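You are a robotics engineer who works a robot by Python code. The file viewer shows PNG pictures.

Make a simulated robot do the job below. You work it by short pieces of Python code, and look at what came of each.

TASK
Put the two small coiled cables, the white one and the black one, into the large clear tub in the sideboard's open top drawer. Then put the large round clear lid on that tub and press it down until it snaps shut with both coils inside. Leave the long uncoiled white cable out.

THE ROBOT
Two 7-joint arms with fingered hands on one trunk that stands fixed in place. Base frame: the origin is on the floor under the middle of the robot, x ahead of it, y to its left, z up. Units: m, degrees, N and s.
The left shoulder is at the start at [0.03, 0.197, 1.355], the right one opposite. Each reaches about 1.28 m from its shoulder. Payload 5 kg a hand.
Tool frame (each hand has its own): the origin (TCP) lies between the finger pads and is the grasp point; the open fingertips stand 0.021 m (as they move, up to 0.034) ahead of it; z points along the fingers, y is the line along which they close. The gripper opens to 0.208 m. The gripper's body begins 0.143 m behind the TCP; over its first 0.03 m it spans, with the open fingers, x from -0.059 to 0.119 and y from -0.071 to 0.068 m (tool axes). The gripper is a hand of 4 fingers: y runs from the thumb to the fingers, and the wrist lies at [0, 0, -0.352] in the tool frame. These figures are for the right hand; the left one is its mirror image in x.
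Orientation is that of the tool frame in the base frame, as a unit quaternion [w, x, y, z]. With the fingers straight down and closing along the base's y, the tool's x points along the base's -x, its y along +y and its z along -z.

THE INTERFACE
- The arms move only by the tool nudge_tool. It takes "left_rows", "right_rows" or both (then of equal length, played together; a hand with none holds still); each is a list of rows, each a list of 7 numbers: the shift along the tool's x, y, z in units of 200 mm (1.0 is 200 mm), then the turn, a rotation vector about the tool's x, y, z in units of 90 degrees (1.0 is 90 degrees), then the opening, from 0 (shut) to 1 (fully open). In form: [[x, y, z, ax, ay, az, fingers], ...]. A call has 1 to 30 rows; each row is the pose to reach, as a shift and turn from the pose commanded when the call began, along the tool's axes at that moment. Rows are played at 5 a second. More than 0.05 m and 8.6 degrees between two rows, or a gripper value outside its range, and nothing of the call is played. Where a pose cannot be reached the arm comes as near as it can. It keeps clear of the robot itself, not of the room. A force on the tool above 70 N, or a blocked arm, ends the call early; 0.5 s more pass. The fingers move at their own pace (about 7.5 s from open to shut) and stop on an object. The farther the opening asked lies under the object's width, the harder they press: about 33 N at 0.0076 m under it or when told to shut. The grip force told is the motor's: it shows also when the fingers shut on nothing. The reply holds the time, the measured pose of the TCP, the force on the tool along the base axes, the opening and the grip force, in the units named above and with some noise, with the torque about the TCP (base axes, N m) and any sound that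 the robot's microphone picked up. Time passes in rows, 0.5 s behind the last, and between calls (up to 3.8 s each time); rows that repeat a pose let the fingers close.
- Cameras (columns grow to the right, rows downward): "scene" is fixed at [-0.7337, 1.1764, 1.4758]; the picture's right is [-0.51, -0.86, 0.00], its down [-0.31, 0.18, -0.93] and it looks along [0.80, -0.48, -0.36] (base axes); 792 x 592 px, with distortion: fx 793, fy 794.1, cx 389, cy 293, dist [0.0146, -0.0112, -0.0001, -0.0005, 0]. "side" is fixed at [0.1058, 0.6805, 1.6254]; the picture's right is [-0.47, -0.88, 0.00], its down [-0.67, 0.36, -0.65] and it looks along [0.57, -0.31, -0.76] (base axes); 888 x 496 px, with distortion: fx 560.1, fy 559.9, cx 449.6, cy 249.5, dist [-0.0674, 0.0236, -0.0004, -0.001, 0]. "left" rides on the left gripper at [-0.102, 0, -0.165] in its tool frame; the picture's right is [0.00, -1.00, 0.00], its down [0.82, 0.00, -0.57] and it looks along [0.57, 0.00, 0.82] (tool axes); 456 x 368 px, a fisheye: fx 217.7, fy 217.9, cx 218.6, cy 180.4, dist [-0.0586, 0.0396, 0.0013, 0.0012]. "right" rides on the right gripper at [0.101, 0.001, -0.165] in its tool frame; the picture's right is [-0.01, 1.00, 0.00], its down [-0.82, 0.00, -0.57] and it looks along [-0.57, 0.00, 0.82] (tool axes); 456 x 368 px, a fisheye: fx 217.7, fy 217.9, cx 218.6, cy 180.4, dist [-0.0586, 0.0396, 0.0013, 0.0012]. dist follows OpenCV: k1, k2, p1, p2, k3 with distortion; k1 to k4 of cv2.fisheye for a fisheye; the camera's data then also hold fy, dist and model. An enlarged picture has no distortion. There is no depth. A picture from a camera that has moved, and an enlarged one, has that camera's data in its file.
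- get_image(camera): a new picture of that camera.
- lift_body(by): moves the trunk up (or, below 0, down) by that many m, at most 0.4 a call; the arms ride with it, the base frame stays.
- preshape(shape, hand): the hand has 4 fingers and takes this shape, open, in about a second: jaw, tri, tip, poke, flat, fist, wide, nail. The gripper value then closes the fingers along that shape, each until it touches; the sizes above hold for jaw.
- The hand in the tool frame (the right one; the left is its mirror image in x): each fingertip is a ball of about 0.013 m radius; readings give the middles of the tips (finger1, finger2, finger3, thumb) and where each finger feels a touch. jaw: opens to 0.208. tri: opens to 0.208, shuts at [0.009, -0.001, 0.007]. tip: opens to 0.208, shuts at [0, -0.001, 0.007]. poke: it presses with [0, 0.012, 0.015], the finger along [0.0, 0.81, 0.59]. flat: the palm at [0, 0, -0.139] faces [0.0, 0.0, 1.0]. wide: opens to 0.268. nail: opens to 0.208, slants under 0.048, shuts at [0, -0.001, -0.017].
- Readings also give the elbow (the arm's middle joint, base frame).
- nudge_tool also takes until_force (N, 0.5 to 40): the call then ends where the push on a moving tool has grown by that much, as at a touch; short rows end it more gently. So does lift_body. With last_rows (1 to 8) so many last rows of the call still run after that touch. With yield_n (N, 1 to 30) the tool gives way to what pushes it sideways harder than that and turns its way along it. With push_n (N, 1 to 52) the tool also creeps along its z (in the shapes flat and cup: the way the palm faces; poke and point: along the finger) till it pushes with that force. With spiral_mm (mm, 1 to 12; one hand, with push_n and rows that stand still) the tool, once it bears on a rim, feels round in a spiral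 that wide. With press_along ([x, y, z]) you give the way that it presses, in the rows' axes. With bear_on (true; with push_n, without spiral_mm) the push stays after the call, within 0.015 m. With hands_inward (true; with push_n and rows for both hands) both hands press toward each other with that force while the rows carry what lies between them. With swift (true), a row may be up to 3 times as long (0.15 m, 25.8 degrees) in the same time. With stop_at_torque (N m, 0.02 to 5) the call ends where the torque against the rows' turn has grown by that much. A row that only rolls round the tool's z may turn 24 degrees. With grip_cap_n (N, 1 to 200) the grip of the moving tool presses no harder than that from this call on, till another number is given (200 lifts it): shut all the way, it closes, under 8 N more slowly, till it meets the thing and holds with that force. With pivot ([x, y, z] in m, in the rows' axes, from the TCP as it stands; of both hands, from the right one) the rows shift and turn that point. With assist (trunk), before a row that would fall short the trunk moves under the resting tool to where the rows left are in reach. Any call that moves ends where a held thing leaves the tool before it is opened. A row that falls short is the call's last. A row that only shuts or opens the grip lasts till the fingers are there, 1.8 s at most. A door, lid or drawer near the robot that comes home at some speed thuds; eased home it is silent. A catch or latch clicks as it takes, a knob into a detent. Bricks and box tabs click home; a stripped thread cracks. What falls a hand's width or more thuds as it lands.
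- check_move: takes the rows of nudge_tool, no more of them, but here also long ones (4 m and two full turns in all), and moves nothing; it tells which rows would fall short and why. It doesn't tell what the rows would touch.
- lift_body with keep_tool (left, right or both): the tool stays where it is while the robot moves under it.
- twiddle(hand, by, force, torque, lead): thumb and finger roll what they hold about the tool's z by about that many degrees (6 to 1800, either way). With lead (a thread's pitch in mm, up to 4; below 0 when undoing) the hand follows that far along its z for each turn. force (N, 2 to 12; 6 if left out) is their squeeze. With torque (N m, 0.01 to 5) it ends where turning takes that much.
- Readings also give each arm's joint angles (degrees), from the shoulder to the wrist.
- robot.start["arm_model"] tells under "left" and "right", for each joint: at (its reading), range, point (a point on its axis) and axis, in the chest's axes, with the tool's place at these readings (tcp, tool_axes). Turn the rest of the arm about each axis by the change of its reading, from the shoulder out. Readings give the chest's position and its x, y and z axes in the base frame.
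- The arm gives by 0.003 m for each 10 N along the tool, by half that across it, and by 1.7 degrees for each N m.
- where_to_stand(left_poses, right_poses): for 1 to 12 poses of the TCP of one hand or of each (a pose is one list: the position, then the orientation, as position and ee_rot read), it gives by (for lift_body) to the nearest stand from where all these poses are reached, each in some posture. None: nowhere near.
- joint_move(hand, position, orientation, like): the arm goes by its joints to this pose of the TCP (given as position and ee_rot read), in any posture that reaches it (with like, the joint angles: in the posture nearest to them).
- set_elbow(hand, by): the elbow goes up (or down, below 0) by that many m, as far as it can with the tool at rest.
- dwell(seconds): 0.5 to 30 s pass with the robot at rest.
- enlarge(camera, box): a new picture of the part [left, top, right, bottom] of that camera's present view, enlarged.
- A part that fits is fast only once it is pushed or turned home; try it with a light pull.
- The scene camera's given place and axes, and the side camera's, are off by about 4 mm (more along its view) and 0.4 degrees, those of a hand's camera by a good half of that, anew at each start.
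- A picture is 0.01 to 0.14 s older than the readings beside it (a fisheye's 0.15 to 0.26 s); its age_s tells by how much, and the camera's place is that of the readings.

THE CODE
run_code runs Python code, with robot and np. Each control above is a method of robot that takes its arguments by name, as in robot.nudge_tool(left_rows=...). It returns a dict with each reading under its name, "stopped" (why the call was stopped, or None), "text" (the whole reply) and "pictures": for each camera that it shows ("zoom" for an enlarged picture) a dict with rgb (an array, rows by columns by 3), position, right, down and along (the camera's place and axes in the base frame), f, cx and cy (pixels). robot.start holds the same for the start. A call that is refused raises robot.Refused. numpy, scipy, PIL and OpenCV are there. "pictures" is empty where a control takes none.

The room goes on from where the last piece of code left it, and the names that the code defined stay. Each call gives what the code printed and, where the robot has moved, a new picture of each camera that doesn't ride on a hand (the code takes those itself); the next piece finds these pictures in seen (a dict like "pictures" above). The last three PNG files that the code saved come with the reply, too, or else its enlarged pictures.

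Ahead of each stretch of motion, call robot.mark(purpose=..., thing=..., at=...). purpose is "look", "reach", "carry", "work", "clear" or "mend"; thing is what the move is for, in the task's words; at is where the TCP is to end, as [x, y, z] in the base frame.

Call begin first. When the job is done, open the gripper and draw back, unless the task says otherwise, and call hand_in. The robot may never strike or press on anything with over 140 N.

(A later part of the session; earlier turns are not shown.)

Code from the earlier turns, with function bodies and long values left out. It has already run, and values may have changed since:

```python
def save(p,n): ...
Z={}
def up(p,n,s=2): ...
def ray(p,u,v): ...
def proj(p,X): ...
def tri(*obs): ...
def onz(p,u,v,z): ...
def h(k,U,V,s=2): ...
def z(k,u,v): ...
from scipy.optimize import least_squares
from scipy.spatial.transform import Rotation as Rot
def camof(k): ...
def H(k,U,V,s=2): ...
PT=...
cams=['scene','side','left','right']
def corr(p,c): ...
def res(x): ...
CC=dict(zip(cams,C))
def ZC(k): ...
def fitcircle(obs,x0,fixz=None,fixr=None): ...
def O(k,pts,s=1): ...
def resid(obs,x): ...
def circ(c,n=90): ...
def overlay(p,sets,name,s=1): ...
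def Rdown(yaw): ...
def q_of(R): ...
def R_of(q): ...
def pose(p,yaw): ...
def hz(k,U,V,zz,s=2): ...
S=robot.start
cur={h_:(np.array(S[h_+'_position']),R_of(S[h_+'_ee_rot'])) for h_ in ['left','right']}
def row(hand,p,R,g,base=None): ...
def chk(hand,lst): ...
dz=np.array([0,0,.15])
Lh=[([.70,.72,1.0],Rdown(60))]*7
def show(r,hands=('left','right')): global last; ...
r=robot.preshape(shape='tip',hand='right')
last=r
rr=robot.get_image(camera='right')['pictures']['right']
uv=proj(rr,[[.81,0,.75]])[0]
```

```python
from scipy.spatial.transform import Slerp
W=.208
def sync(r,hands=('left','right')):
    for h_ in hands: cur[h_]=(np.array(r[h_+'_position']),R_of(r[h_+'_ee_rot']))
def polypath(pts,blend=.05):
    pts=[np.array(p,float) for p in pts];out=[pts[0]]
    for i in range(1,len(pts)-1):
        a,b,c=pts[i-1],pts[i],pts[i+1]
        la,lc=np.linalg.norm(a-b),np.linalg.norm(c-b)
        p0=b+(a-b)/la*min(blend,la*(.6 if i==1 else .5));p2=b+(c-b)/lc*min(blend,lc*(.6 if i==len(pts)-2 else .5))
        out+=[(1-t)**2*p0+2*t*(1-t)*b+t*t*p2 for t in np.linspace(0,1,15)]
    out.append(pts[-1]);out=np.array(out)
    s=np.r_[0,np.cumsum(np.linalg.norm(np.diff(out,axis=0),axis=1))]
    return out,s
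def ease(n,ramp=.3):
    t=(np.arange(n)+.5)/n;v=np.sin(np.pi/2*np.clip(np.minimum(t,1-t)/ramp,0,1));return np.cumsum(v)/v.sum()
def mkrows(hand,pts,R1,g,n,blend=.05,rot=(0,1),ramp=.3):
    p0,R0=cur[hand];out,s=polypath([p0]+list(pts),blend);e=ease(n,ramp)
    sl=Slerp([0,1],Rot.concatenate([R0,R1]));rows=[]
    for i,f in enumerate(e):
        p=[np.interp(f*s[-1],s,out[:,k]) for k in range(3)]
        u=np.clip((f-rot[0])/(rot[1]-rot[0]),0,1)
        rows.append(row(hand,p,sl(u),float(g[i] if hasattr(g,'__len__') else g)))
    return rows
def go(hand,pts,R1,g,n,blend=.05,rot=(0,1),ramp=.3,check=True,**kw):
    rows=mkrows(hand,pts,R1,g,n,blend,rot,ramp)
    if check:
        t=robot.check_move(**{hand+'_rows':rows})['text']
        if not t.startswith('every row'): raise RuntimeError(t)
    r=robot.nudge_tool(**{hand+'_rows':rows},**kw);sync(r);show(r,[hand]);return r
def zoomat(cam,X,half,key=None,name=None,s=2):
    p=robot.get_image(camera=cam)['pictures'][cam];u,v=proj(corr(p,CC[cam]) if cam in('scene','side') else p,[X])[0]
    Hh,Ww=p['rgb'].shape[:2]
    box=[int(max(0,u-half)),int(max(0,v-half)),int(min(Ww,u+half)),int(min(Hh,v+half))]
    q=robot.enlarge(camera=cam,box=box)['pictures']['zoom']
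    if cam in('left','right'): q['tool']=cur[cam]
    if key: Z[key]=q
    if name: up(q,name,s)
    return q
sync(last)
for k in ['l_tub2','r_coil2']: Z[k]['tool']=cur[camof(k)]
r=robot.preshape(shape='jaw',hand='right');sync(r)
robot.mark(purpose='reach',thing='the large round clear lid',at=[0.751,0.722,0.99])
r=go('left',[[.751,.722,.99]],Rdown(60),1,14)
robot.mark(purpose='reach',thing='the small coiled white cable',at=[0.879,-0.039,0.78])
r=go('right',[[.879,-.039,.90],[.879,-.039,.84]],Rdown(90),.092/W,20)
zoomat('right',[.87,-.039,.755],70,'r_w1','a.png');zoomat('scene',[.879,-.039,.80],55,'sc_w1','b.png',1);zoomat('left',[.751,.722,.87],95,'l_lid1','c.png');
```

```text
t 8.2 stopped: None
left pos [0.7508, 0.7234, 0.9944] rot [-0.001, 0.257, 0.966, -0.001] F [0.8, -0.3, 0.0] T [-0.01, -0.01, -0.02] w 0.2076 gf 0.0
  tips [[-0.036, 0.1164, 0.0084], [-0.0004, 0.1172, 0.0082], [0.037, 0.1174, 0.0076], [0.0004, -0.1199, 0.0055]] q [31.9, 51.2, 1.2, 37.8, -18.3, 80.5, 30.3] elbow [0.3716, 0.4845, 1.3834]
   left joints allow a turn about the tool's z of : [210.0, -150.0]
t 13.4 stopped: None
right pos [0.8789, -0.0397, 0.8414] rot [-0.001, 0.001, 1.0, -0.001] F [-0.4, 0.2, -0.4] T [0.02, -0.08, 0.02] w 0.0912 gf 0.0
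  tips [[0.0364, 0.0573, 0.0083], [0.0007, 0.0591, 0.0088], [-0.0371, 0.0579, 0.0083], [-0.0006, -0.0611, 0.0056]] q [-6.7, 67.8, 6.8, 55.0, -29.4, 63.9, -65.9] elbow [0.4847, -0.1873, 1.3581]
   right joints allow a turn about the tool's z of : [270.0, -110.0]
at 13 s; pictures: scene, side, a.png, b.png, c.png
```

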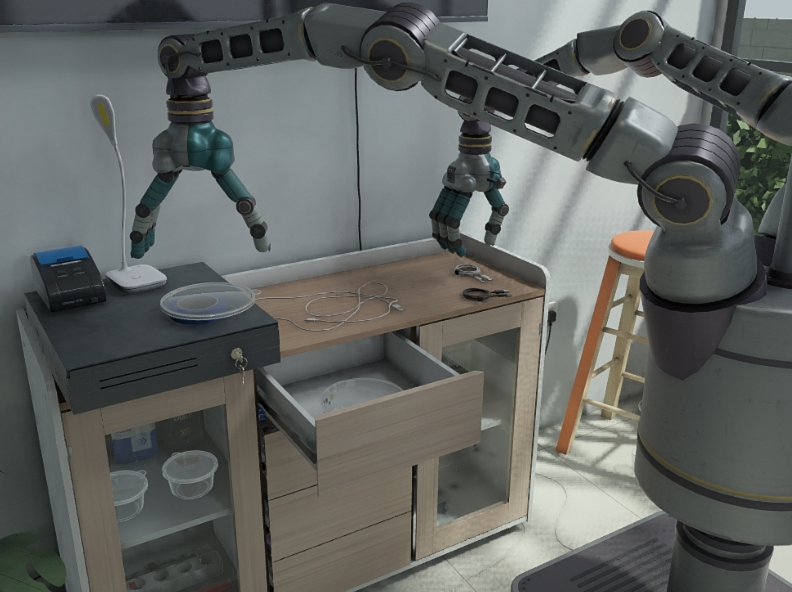

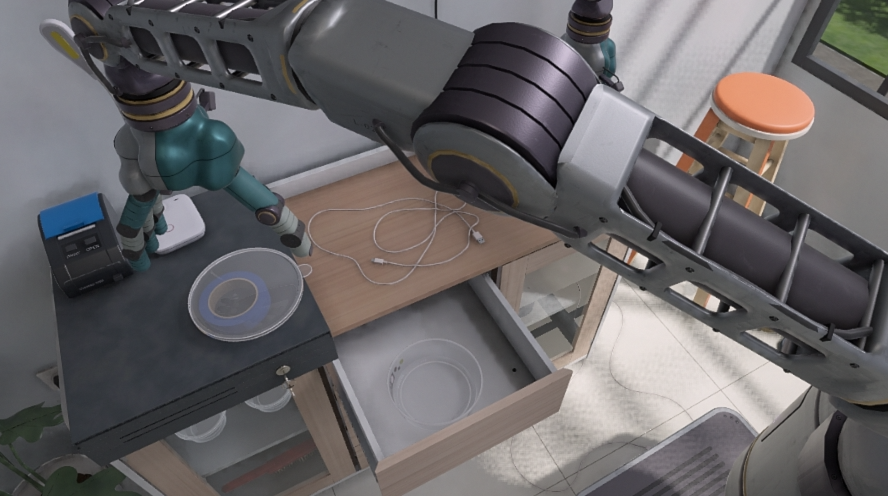

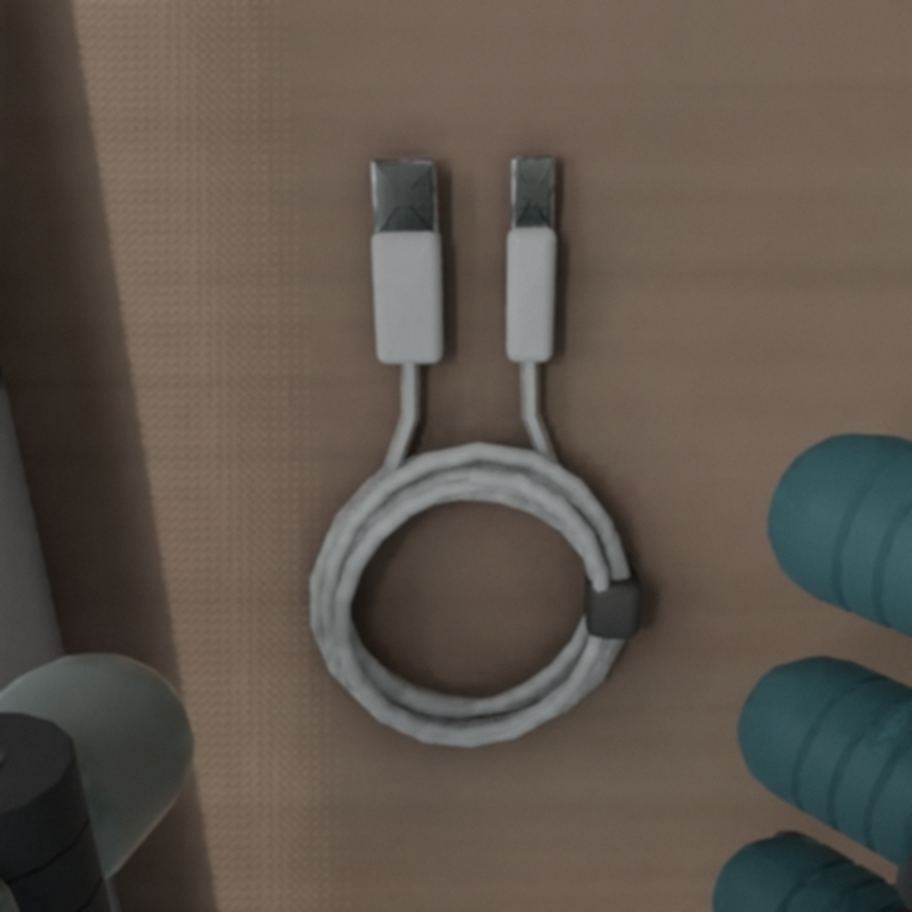

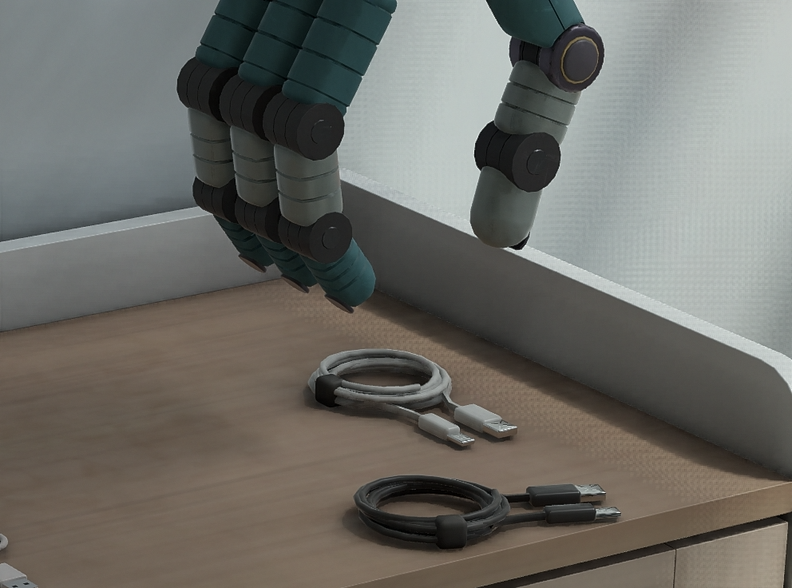

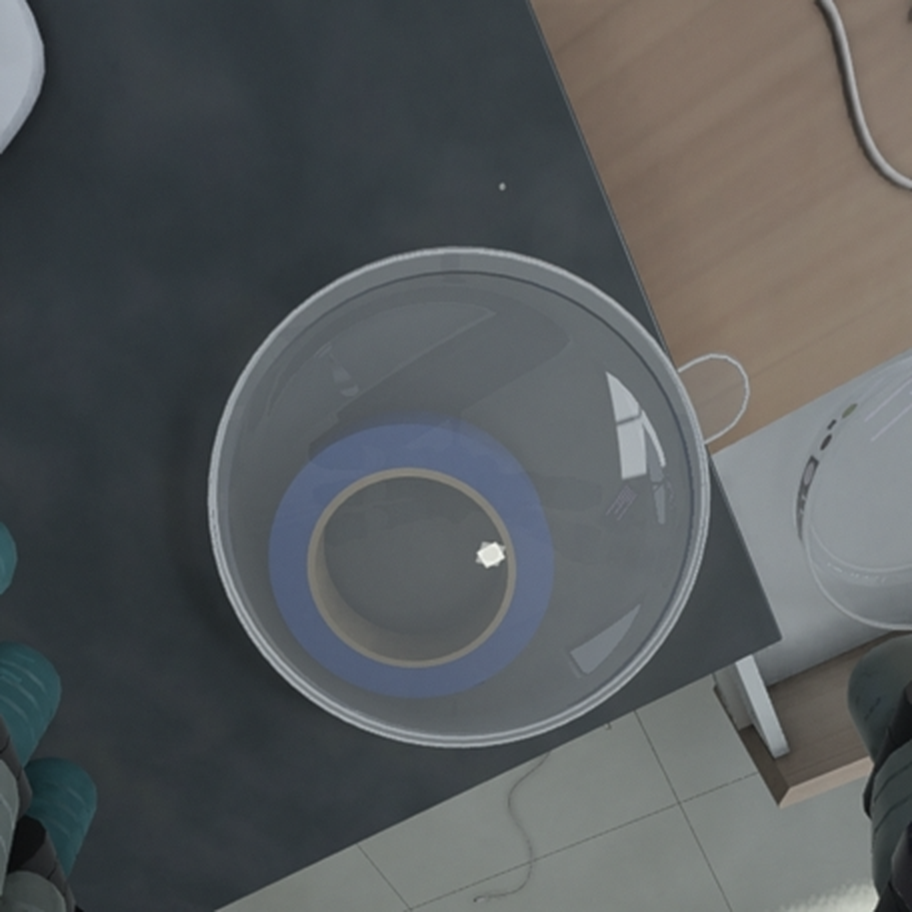

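```python
def corr(p,c):
    A=np.stack([p['right'],p['down'],p['along']],1)
    R=Rot.from_rotvec(A@c[3:]);q=dict(p)
    q['position']=np.array(p['position'])+A@c[:3]
    for a in ['right','down','along']: q[a]=R.apply(np.array(p[a]))
    return q
PT['top corner'].append(H('r_coil2',26,143))
PT['bA'].append(H('r_coil2',341,229));PT['bC'].append(H('r_coil2',355,159))
PT['wA']+=[H('r_coil2',359,458),H('r_w1',402,161)];PT['wC']+=[H('r_coil2',427,454),H('r_w1',533,158)]
PT['bband'].append(H('r_coil2',643,199));PT['wband']+=[H('r_coil2',507,652),H('r_w1',614,611)]
PT['hole'].append(H('l_tub2',822.5,525));PT['green']+=[H('l_tub2',288,50),H('l_lid1',849,411)]
PT['cash'].append(H('l_lid1',779,637))
PT['tab'].append(H('l_lid1',746,380))
def bundle():
    global CC,XP
    names=list(PT)
    X0=np.array([tri(*[(Z[k],u,v) for k,u,v in PT[n]])[0] for n in names])
    def res(x):
        C=x[:24].reshape(4,6);X=x[24:].reshape(-1,3);r=[];cache={}
        for i,c in enumerate(cams):
            s=1 if i<2 else .55
            r+=list(C[i,:3]/(np.array([.003,.003,.005])*s))+list(C[i,3:]/(np.radians(.3)*s))
        for j,n in enumerate(names):
            for k,u,v in PT[n]:
                if k not in cache: cache[k]=corr(Z[k],C[cams.index(camof(k))])
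                o,d=ray(cache[k],u,v)
                e=(X[j]-o)-d*(d@(X[j]-o));r+=list(e/(.0008 if n not in('lamptop','tab','bband','wband') else .003))
        return np.array(r)
    s=least_squares(res,np.r_[np.zeros(24),X0.ravel()])
    CC=dict(zip(cams,s.x[:24].reshape(4,6)))
    for c in cams: print(c,(CC[c][:3]*1000).round(1),np.degrees(CC[c][3:]).round(2))
    for n in names: print(n,tri(*[(ZC(k),u,v) for k,u,v in PT[n]]))
bundle()
wobs=O('r_w1',[(309,600),(480,443),(465,746),(355,492),(590,487),(350,695),(595,688)],2)
print('white',fitcircle(wobs+O('r_coil2',[(337,635),(420,572),(435,717),(505,690)],2)+O('side_coil',[(293,135),(350,94),(419,140)])+O('sc_coil',[(175,212),(334,212)]),[.88,-.03,.765,.035]))
print('white',fitcircle(wobs,[.88,-.03,.765,.035],fixz=.754))
# finger joints from the scene view, in the tool frame (finger1 side face at x=+0.051, thumb side face at +0.016)
p0,R0=cur['right']
def ontoolx(p,u,v,x,tool):
    o,d=ray(p,u,v);o=tool[1].inv().apply(o-tool[0]);d=tool[1].inv().apply(d);return (o+d*(x-o[0])/d[0]).round(4)
for n,u,v,x in [('f1 tip',351,283,.0364),('f1 dip',335,239,.051),('f1 pip',322,132,.052),('th tip',499,221,0),('th dip',538,163,.016),('th pip',581,58,.017)]: print(n,ontoolx(ZC('sc_w1'),u,v,x,cur['right']))
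```

```text
scene [0.6 2.2 2. ] [-0.23 -0.09 -0.29]
side [ 1.5 -0.9 -1.4] [ 0.12 -0.04 -0.3 ]
left [ 0.6  1.  -1. ] [-0.12  0.07  0.09]
right [0.  0.1 1.5] [ 0.11 -0.01  0.17]
top corner (array([ 0.6876, -0.1339,  0.749 ]), [0.0008, 0.0006, 0.0001, 0.0003])
bband (array([0.7023, 0.0588, 0.7627]), [0.0003, 0.0006, 0.0001, 0.0008])
wband (array([ 0.8886, -0.0059,  0.7612]), [0.0009, 0.0008, 0.0013, 0.0016, 0.0008])
bA (array([ 0.7138, -0.0387,  0.7559]), [0.0003, 0.0001, 0.0, 0.0003])
bC (array([ 0.691 , -0.0303,  0.7541]), [0.0003, 0.0003, 0.0001, 0.0005])
wA (array([ 0.801 , -0.0498,  0.7555]), [0.0002, 0.0002, 0.0004, 0.0003, 0.0004])
wC (array([ 0.8007, -0.0256,  0.7538]), [0.0002, 0.0002, 0.0002, 0.0005, 0.0005])
hole (array([0.5224, 0.3066, 0.612 ]), [0.0004, 0.0002, 0.0002, 0.0004])
green (array([0.6292, 0.5049, 0.6426]), [0.0009, 0.001, 0.0003, 0.0014, 0.0007, 0.0001])
dR (array([0.4224, 0.2589, 0.7314]), [0.0002, 0.0003, 0.0002, 0.0004])
dL (array([0.4215, 0.6402, 0.7309]), [0.0005, 0.0002, 0.0005])
cash (array([0.6299, 0.6208, 0.844 ]), [0.0003, 0.0007, 0.0007])
tab (array([0.7507, 0.6058, 0.8669]), [0.0015, 0.0018, 0.0042, 0.0018])
lampbtn (array([0.963 , 0.8131, 0.8689]), [0.0001, 0.0003, 0.0004])
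lamptop (array([1.0188, 0.834 , 1.2549]), [0.001, 0.001])
lampneck (array([1.0369, 0.8071, 1.144 ]), [0.0, 0.0])
cashback (array([1.0597, 0.6306, 0.8436]), [0.0003, 0.0003])
white (array([ 0.8891, -0.0372,  0.757 ,  0.0367]), 0.00096)
white (array([ 0.8902, -0.0367,  0.783 ,  0.037 ]), 0.00034)
f1 tip [0.0364 0.0573 0.0118]
f1 dip [ 0.051   0.0782 -0.0178]
f1 pip [ 0.052   0.0886 -0.0723]
th tip [ 0.     -0.0596  0.009 ]
th dip [ 0.016  -0.0697 -0.024 ]
th pip [ 0.017  -0.0924 -0.0749]
at 13 s; pictures: none, as the robot has not moved
```

```python
robot.mark(purpose='reach',thing='the small coiled white cable',at=[0.876,-0.036,0.772])
r=go('right',[[.876,-.036,.778]],Rdown(90),.086/W,5)
def touch(hand,dist,step,g,F,back=None,**kw):
    p0,R0=cur[hand];n=int(round(dist/step))
    rows=[row(hand,p0-[0,0,step*(i+1)],R0,g) for i in range(n)]
    r=robot.nudge_tool(**{hand+'_rows':rows},until_force=F,**kw);sync(r);show(r,[hand]);return r
r=touch('right',.014,.0014,.086/W,2.5)
zoomat('right',[.87,-.037,.755],90,'r_w2','a.png');zoomat('scene',[.879,-.039,.78],45,'sc_w2','b.png',1);
```

```text
t 14.9 stopped: None
right pos [0.8748, -0.0351, 0.7778] rot [-0.001, 0.001, 1.0, 0.0] F [-0.2, 1.0, 0.4] T [-0.08, 0.02, 0.01] w 0.0851 gf 0.2
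  tips [[0.0372, 0.0556, 0.0092], [-0.0005, 0.0562, 0.0084], [-0.0365, 0.0559, 0.01], [-0.0001, -0.0583, 0.0055]] q [-5.8, 72.1, 6.1, 54.4, -29.9, 60.0, -65.5] elbow [0.4942, -0.1852, 1.3223]
   right joints allow a turn about the tool's z of : [270.0, -110.0]
t 16.7 stopped: stopped in row 6 (right hand): the force on the tool changed by as much as was asked; the commanded pose now lies on the row's line, as far along as the tool got
right pos [0.8762, -0.0352, 0.7738] rot [-0.001, -0.001, 1.0, 0.002] F [0.0, 0.1, 0.2] T [-0.04, -0.03, -0.04] w 0.0851 gf 0.1
  tips [[0.0368, 0.0547, 0.0085], [-0.0012, 0.0553, 0.0074], [-0.0365, 0.0559, 0.01], [-0.0001, -0.0583, 0.0055]] q [-5.7, 72.4, 6.2, 54.3, -29.9, 59.6, -65.6] elbow [0.4967, -0.1842, 1.3189]
   right joints allow a turn about the tool's z of : [270.0, -110.0]
   stopped in row 6 (right hand) : the force on the tool changed by as much as was asked; the commanded pose now lies on the row's line, as far along as the tool got
at 17 s; pictures: scene, side, a.png, b.png
```

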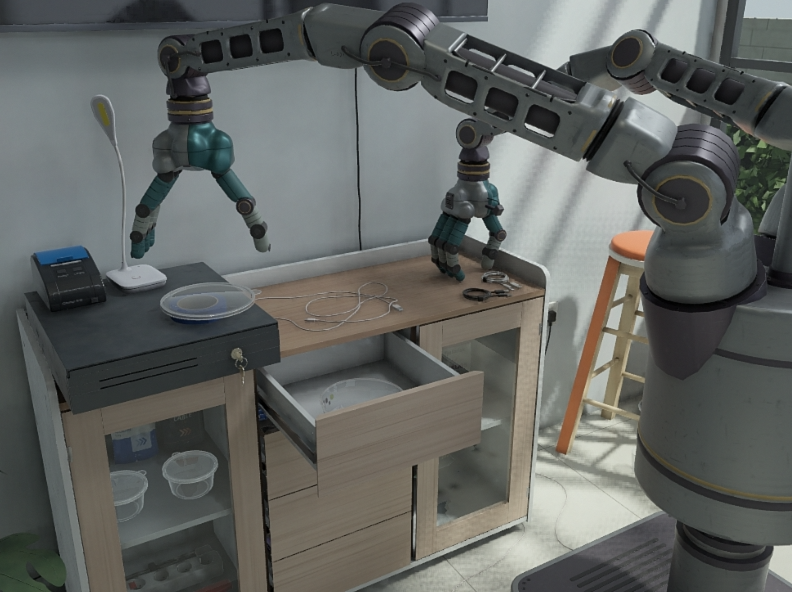

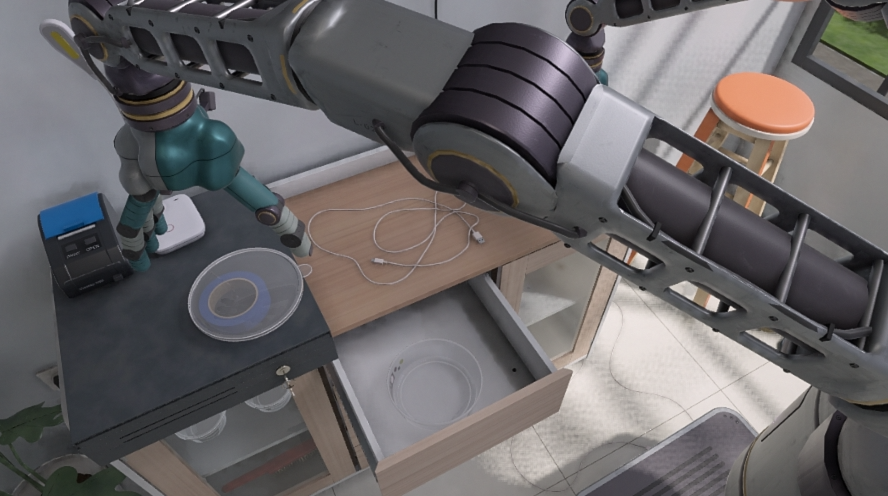

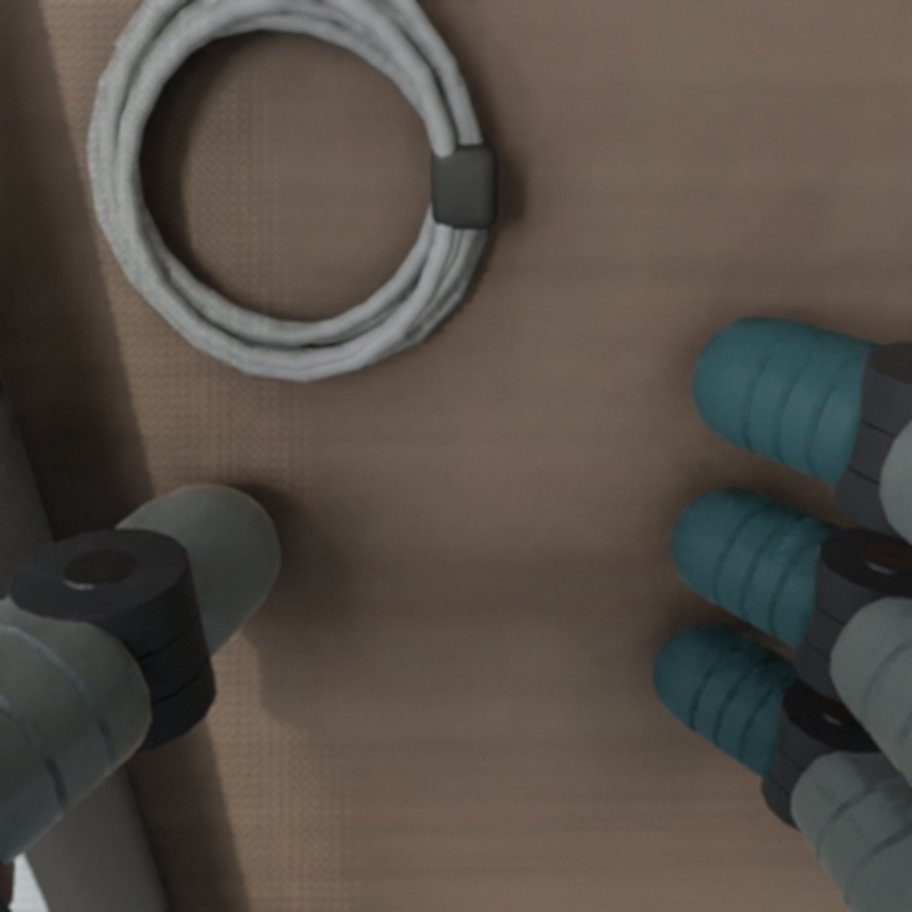

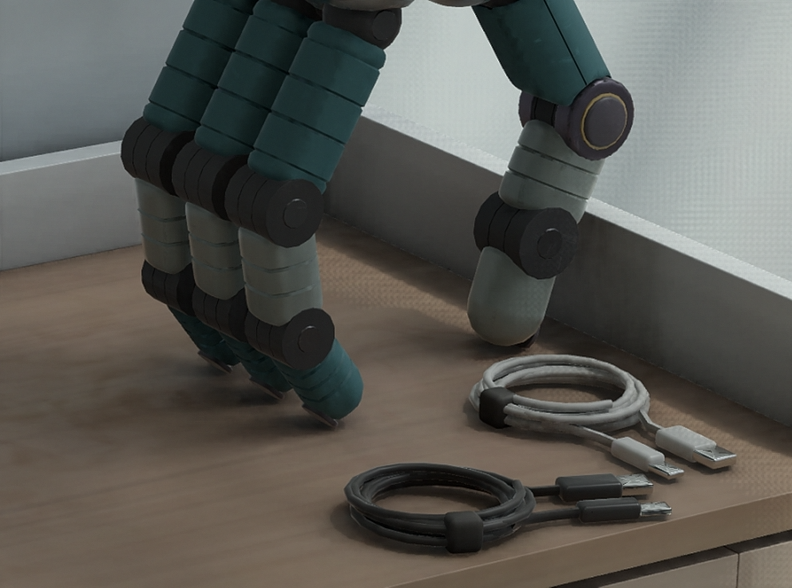

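```python
zoomat('right',[.785,-.05,.755],110,'r_w3','a.png')
p=robot.get_image(camera='right')['pictures']['right'];Z['r_w3f']=p;up(p,'b.png')
print(fitcircle(O('r_w2',[(88,160),(300,381),(130,280),(430,335),(418,2),(140,10),(210,352)],2),[.81,-.07,.757,.037],fixz=.756))
print(hz('r_w2',465,186,.762),onz(ZC('sc_w2'),724,455,.7555),onz(ZC('sc_w2'),675,471,.754))
```

```text
(array([ 0.8051, -0.0668,  0.757 ,  0.0365]), 0.00056)
[ 0.8038 -0.0353  0.762 ] [ 0.7197 -0.0808  0.7555] [ 0.7186 -0.0557  0.754 ]
at 17 s; pictures: a.png, b.png
```

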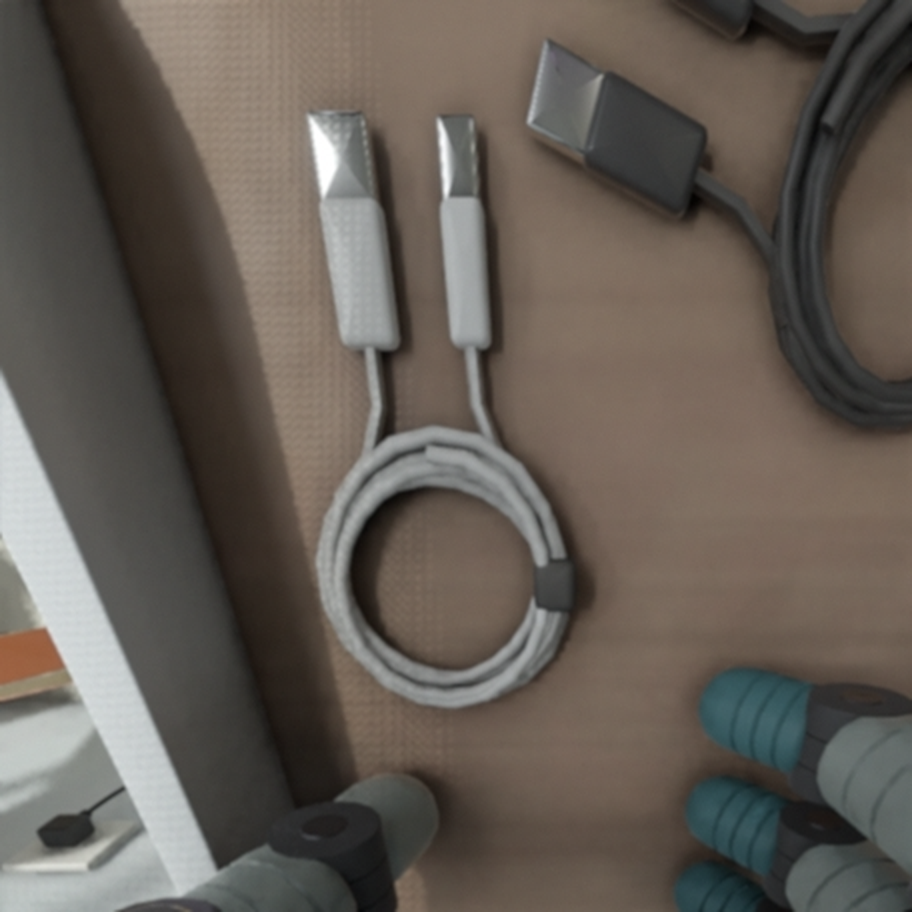

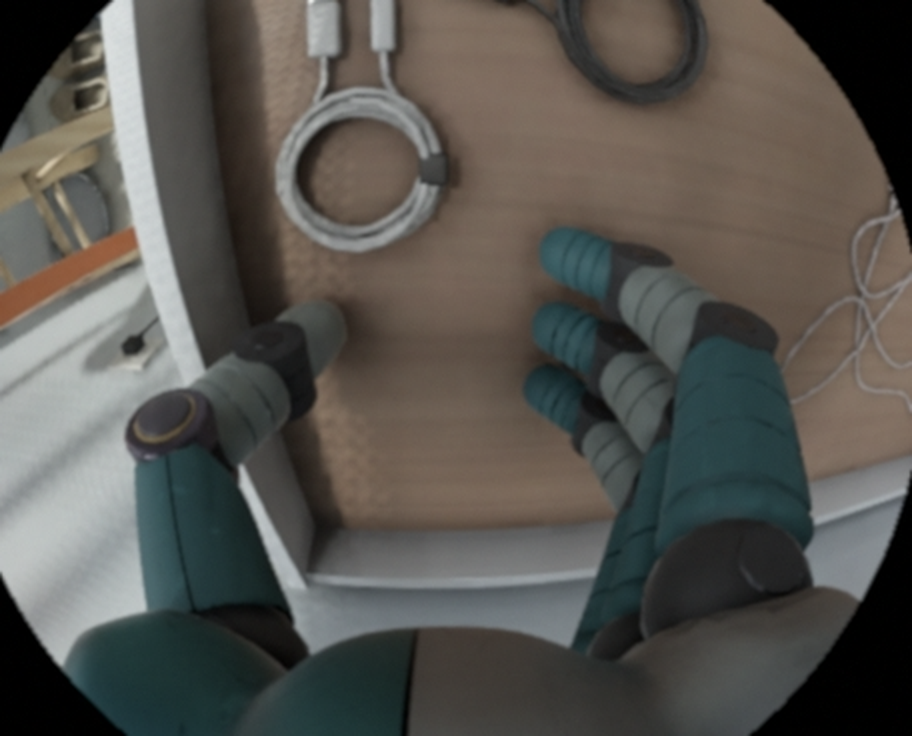

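```python
print('ring',fitcircle(O('r_w3',[(316,570),(435,427),(452,708),(355,465),(525,475),(350,660),(550,660)],2),[.81,-.07,.757,.037],fixz=.756))
for n,U,V,zz in [('rail foot',290,800,.7495),('rail foot',125,300,.7495),('plugA corner',341,347,.757),('plugA tip',308,113,.755),('plugC tip',472,116,.754),('tail',371,415,.753),('blackA',528,120,.755)]: print(n,hz('r_w3',U,V,zz))
def ony(p,u,v,y):
    o,d=ray(p,u,v);return (o+d*(y-o[1])/d[1]).round(4)
yr=hz('r_w3',125,300,.7495)[1]
print('rail top',ony(ZC('r_w3'),215/2,865/2,yr),ony(ZC('r_w3'),0,372/2,yr),ony(ZC('sc_w2'),700,248,yr))
def handmodel(w):
    # spheres (x,y,z,r) in the right tool frame, near an opening of 0.09
    d=(w-.091)/2;out=[]
    F=[np.array([.058+d,.0088]),np.array([.079+d*.9,-.020]),np.array([.089+d*.5,-.074])]
    T=[np.array([-.061-d,.0055]),np.array([-.0705-d*.9,-.026]),np.array([-.093-d*.5,-.077])]
    for xs,J,rr in [((-.037,0,.037),F,.0135),((0,),T,.0155)]:
        for x in xs:
            for a,b in zip(J[:-1],J[1:]):
                for t in np.linspace(0,1,7): out.append([x,*(a+(b-a)*t),rr])
            for sx in(-1,1):
                for t in np.linspace(0,2*np.pi,10,endpoint=False): out.append([x+sx*(rr+.001),J[1][0]+.0145*np.cos(t),J[1][1]+.0145*np.sin(t),0])
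    return np.array(out)
def coilmodel(xr,ang):
    # ang: plug direction in tool xy (deg from +x toward +y)
    P=[[.0305*np.cos(t),.0305*np.sin(t),0,.0065] for t in np.linspace(0,2*np.pi,24,endpoint=False)]
    P+=[[u,v,.002,.003] for u in(.04,.055,.07,.087) for v in(-.017,.017)]
    P=np.array(P);a=np.radians(ang);Q=P.copy()
    Q[:,0]=xr+P[:,0]*np.cos(a)-P[:,1]*np.sin(a);Q[:,1]=-.001+P[:,0]*np.sin(a)+P[:,1]*np.cos(a);Q[:,2]+=.017
    return Q
TUB=np.array([.5535,.4685]);ZF=.612;ZR=.666
def clear(M,p,R):
    X=R.apply(M[:,:3])+p;rho=np.hypot(*(X[:,:2]-TUB).T);Q=np.stack([rho,X[:,2]],1)
    a=np.array([.0795,ZF]);b=np.array([.088,ZR-.002]);t=np.clip((Q-a)@(b-a)/((b-a)@(b-a)),0,1)
    d=np.linalg.norm(Q-a-t[:,None]*(b-a),axis=1)
    out=(X[:,2]<ZR)&(rho>np.interp(X[:,2],[ZF,ZR],[.0795,.088]))
    d=np.where(out,-d,d)-.002-M[:,3]
    return np.minimum(d,X[:,2]-ZF-M[:,3])
from scipy.optimize import minimize
def best(xr,ang,yaw,tmax,m=.005,verbose=True):
    M=np.vstack([handmodel(.082),coilmodel(xr,ang)]);Cm=coilmodel(xr,ang)[:,:3].mean(0)
    def PR(x): return np.r_[TUB,.68]+x[:3]*.01,Rdown(yaw)*Rot.from_rotvec([x[3]*.1,x[4]*.1,0])
    s=minimize(lambda x:100*(PR(x)[1].apply(Cm)+PR(x)[0])[2],[0,0,2,0,0],method='SLSQP',constraints=[{'type':'ineq','fun':lambda x:100*(clear(M,*PR(x))-m)},{'type':'ineq','fun':lambda x:(np.radians(tmax)*10)**2-x[3]**2-x[4]**2}],options={'maxiter':300})
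    p,R=PR(s.x)
    if verbose: print(xr,ang,'tmax',tmax,s.success,'fall',round(s.fun/100-ZF-.0065,4),'p',p.round(4),'tilt',np.degrees(s.x[3:]*.1).round(1))
    return p,R
for xr,ang in [(0,-54),(-.012,-42),(-.014,0),(0,0)]:
    for tm in[.1,15,25]: best(xr,ang,90,tm)
```

```text
ring (array([ 0.8053, -0.0676,  0.7484,  0.0367]), 0.00071)
rail foot [ 0.8784 -0.1354  0.7495]
rail foot [ 0.7428 -0.1369  0.7495]
plugA corner [ 0.7525 -0.0854  0.757 ]
plugA tip [ 0.7165 -0.0845  0.755 ]
plugC tip [ 0.7168 -0.0513  0.754 ]
tail [ 0.7651 -0.0818  0.753 ]
blackA [ 0.7177 -0.0397  0.755 ]
rail top [ 0.8728 -0.1369  0.7992] [ 0.7609 -0.1369  0.7994] [ 0.8079 -0.1369  0.8055]
0 -54 tmax 0.1 True fall 0.0524 p [0.5489 0.4632 0.6884] tilt [0.1 0.1]
0 -54 tmax 15 True fall 0.0444 p [0.5504 0.4652 0.6781] tilt [6.  4.3]
0 -54 tmax 25 True fall 0.0444 p [0.5504 0.4652 0.6781] tilt [6.  4.3]
-0.012 -42 tmax 0.1 True fall 0.0465 p [0.5536 0.4744 0.6825] tilt [-0.1 -0. ]
-0.012 -42 tmax 15 True fall 0.0265 p [0.557  0.4709 0.6645] tilt [-13.1  -6.5]
-0.012 -42 tmax 25 True fall 0.029 p [0.5472 0.4875 0.6682] tilt [-24.9   1.7]
-0.014 0 tmax 0.1 True fall 0.0307 p [0.5556 0.4615 0.6667] tilt [-0.1 -0.1]
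-0.014 0 tmax 15 True fall 0.0273 p [0.5538 0.4687 0.6632] tilt [-9.8 -0.4]
-0.014 0 tmax 25 True fall 0.0271 p [0.5543 0.4665 0.6631] tilt [-7.  -1.4]
0 0 tmax 0.1 True fall 0.0524 p [0.5457 0.4695 0.6884] tilt [-0.   0.1]
0 0 tmax 15 True fall 0.0386 p [0.5506 0.4642 0.6703] tilt [-5.1 14.1]
0 0 tmax 25 True fall 0.0376 p [0.5506 0.4644 0.6687] tilt [-7.4 15.6]
at 17 s; pictures: none, as the robot has not moved
```

```python
Rw=Rdown(51)*Rot.from_euler('x',-.5,degrees=True)
pw=np.array([.8052,-.0672,.7732])+Rdown(51).apply([.013,.002,0]);print(pw)
robot.mark(purpose='reach',thing='the small coiled white cable',at=[float(a) for a in pw])
p0=cur['right'][0]
r=go('right',[p0+[0,0,.036],pw+[0,0,.036],pw],Rw,.082/W,14,blend=.02,rot=(.12,.72),ramp=.4)
zoomat('right',[.80,-.06,.755],90,'r_w4','a.png');zoomat('scene',[.80,-.06,.78],45,'sc_w4','b.png',1);
```

```text
[ 0.79635574 -0.05746454  0.7732    ]
t 19.8 stopped: None
right pos [0.7955, -0.0555, 0.7738] rot [0.004, 0.333, 0.943, 0.004] F [0.1, 0.6, 1.8] T [-0.04, 0.08, -0.01] w 0.0809 gf 0.0
  tips [[0.0369, 0.0545, 0.0081], [-0.0005, 0.0543, 0.0082], [-0.0371, 0.0535, 0.0091], [-0.0002, -0.0564, 0.0058]] q [-9.8, 61.7, -3.5, 77.4, -23.6, 45.3, -25.7] elbow [0.4657, -0.1926, 1.4063]
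   right_touch : [None, None, None, [0.0075, -0.0622, 0.0233]]
   right joints allow a turn about the tool's z of : [240.0, -170.0]
at 20 s; pictures: scene, side, a.png, b.png
```

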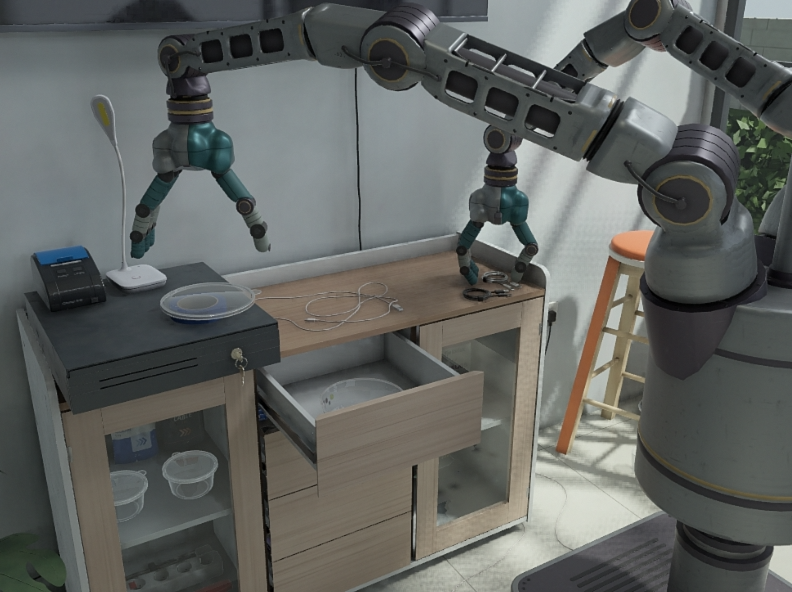

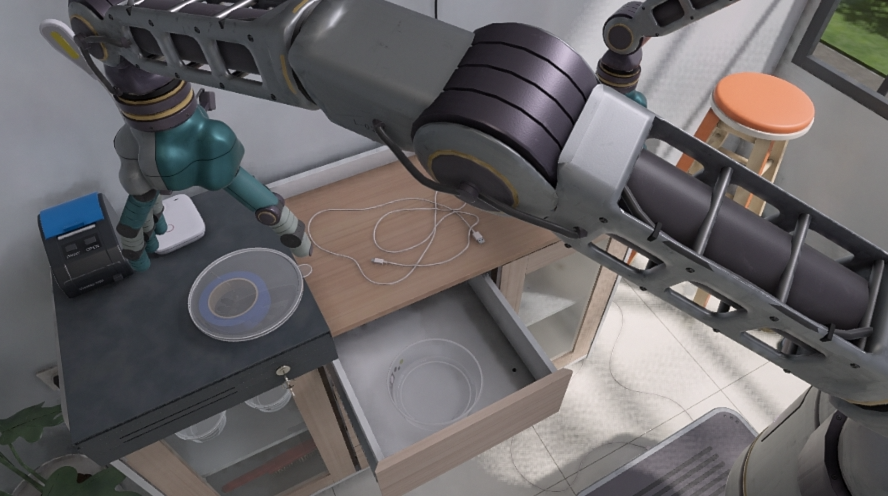

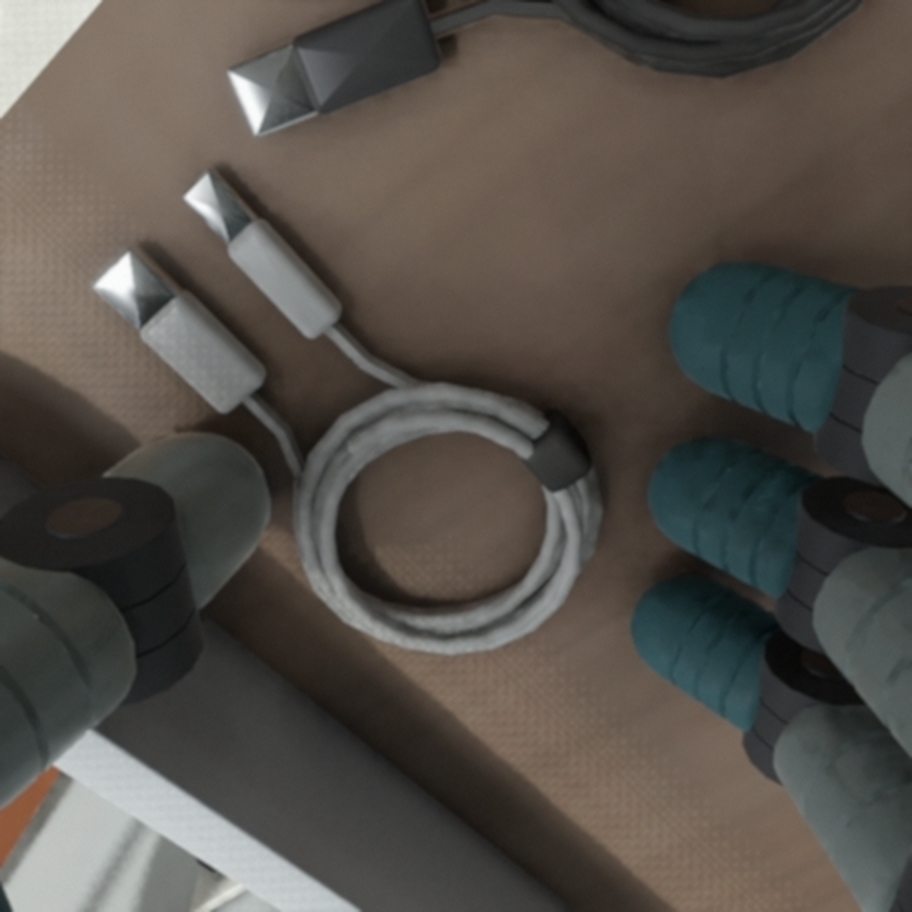

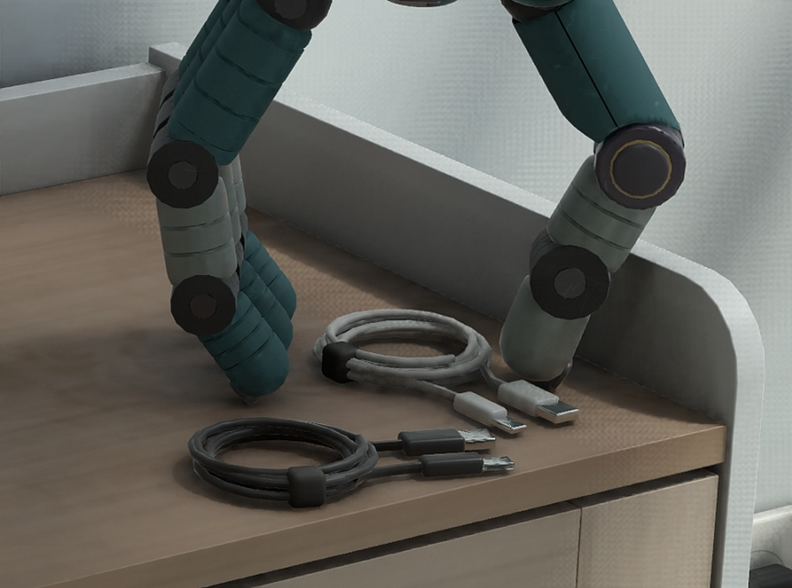

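```python
def grip(hand,w,n=3,**kw):
    r=robot.nudge_tool(**{hand+'_rows':[[0,0,0,0,0,0,w/W]]*n},**kw);sync(r);show(r,[hand]);return r
r=grip('right',.05,2,grip_cap_n=12)
zoomat('right',[.80,-.06,.755],90,'r_w5','a.png');zoomat('scene',[.80,-.06,.78],45,'sc_w5','b.png',1);
```

```text
t 21.2 stopped: None
right pos [0.7946, -0.0577, 0.7726] rot [0.004, 0.333, 0.943, 0.004] F [0.0, -0.7, 1.8] T [-0.01, 0.01, 0.02] w 0.0618 gf 11.5
  tips [[0.0365, 0.0377, 0.0078], [0.0003, 0.046, 0.008], [-0.0376, 0.041, 0.0079], [0.0005, -0.0464, 0.006]] q [-9.8, 61.7, -3.5, 77.5, -23.6, 45.2, -25.8] elbow [0.4653, -0.1919, 1.4071]
   left_mean force : [0.26, -0.12, 0.03]
   right_mean force : [-0.33, -0.42, 2.0]
   right_touch : [None, [0.0004, 0.0362, 0.01], [-0.0304, 0.0327, 0.0108], [-0.0021, -0.0356, 0.0101]]
   right joints allow a turn about the tool's z of : [240.0, -170.0]
at 21 s; pictures: scene, side, a.png, b.png
```

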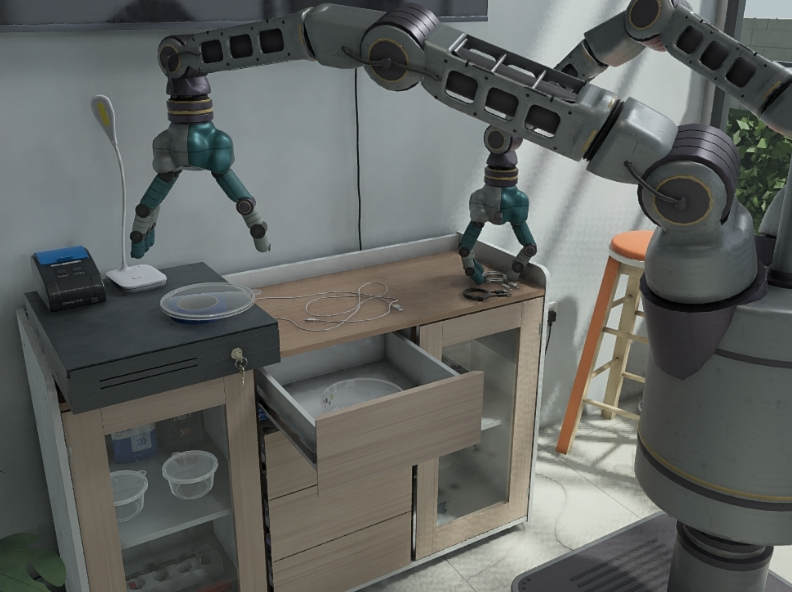

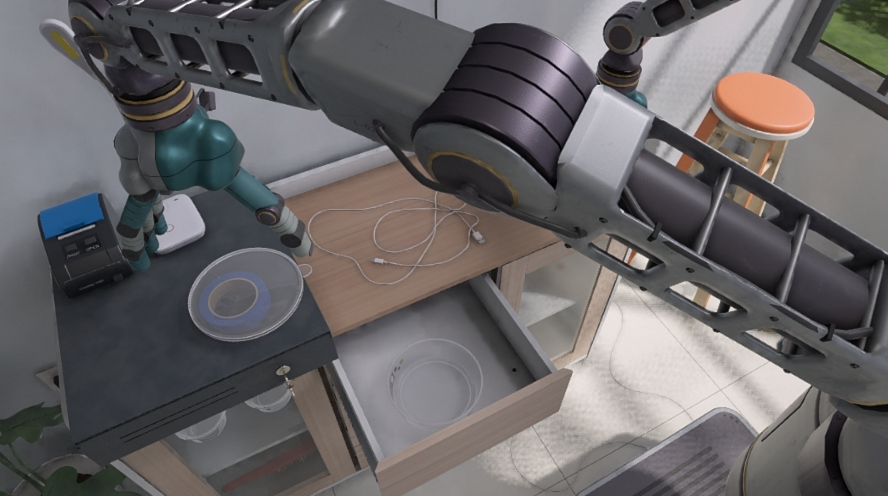

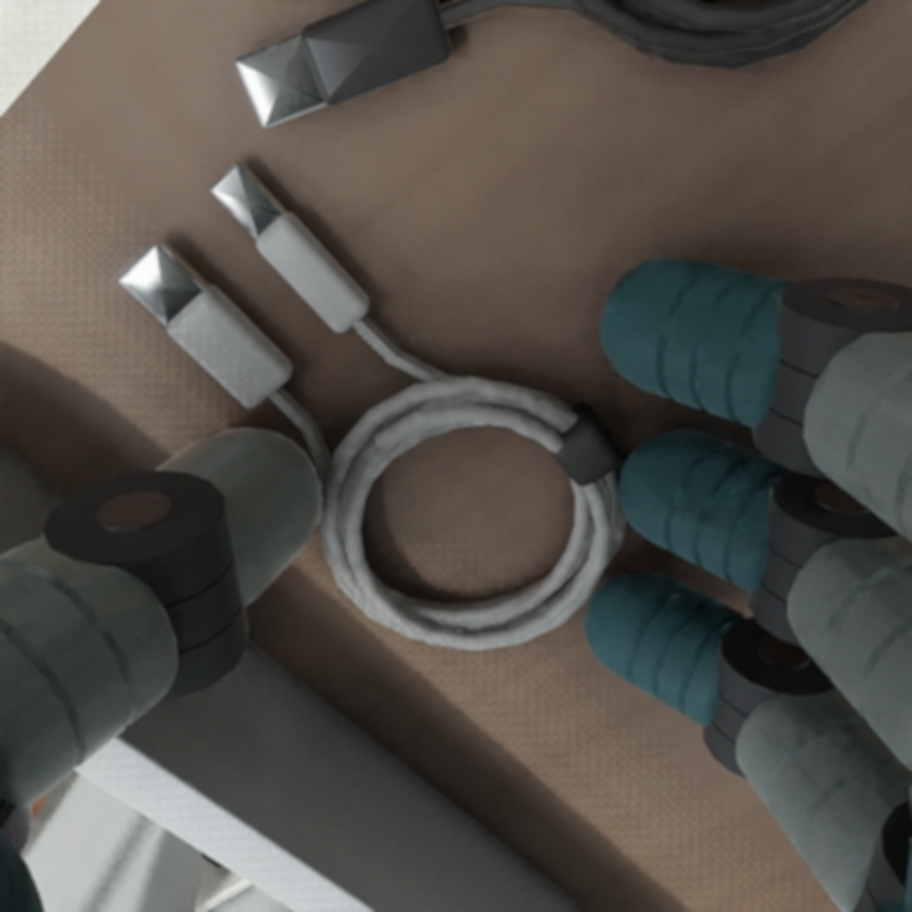

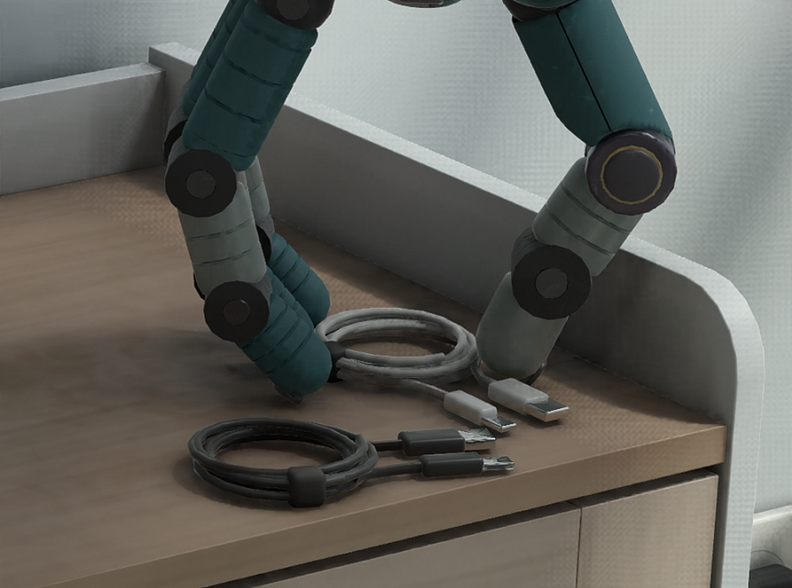

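```python
pt,Rt=best(-.011,-39,51,13)
robot.mark(purpose='carry',thing='the small coiled white cable',at=[float(a) for a in pt])
p0=cur['right'][0]
r=go('right',[p0+[0,0.004,.08],[.70,.27,.85],[pt[0],pt[1],.84],[pt[0],pt[1],.76]],Rt,.05/W,27,blend=.07,rot=(.15,.9),ramp=.28)
zoomat('right',[.555,.47,.69],105,'r_t1','a.png');zoomat('side',[.555,.47,.70],70,'side_t1','b.png',1);zoomat('scene',[.555,.47,.72],70,'sc_t1','c.png',1);
```

```text
-0.011 -39 tmax 13 True fall 0.0292 p [0.558  0.4682 0.667 ] tilt [-11.3  -6.5]
t 27.1 stopped: None
right pos [0.5596, 0.4689, 0.7609] rot [0.085, 0.331, 0.937, 0.077] F [-0.5, -0.5, -0.1] T [0.0, -0.01, 0.01] w 0.0615 gf 12.2
  tips [[0.0365, 0.0377, 0.0078], [0.0003, 0.046, 0.008], [-0.0376, 0.041, 0.0079], [0.0006, -0.0447, 0.0046]] q [-55.4, 77.3, -6.8, 75.5, -21.9, 33.5, 19.3] elbow [0.3061, 0.1484, 1.3985]
   right_touch : [None, [-0.0003, 0.0361, 0.0093], [-0.031, 0.032, 0.0107], [-0.0038, -0.0337, 0.0092]]
   right joints allow a turn about the tool's z of : [110.0, -210.0]
at 27 s; pictures: scene, side, a.png, b.png, c.png
```

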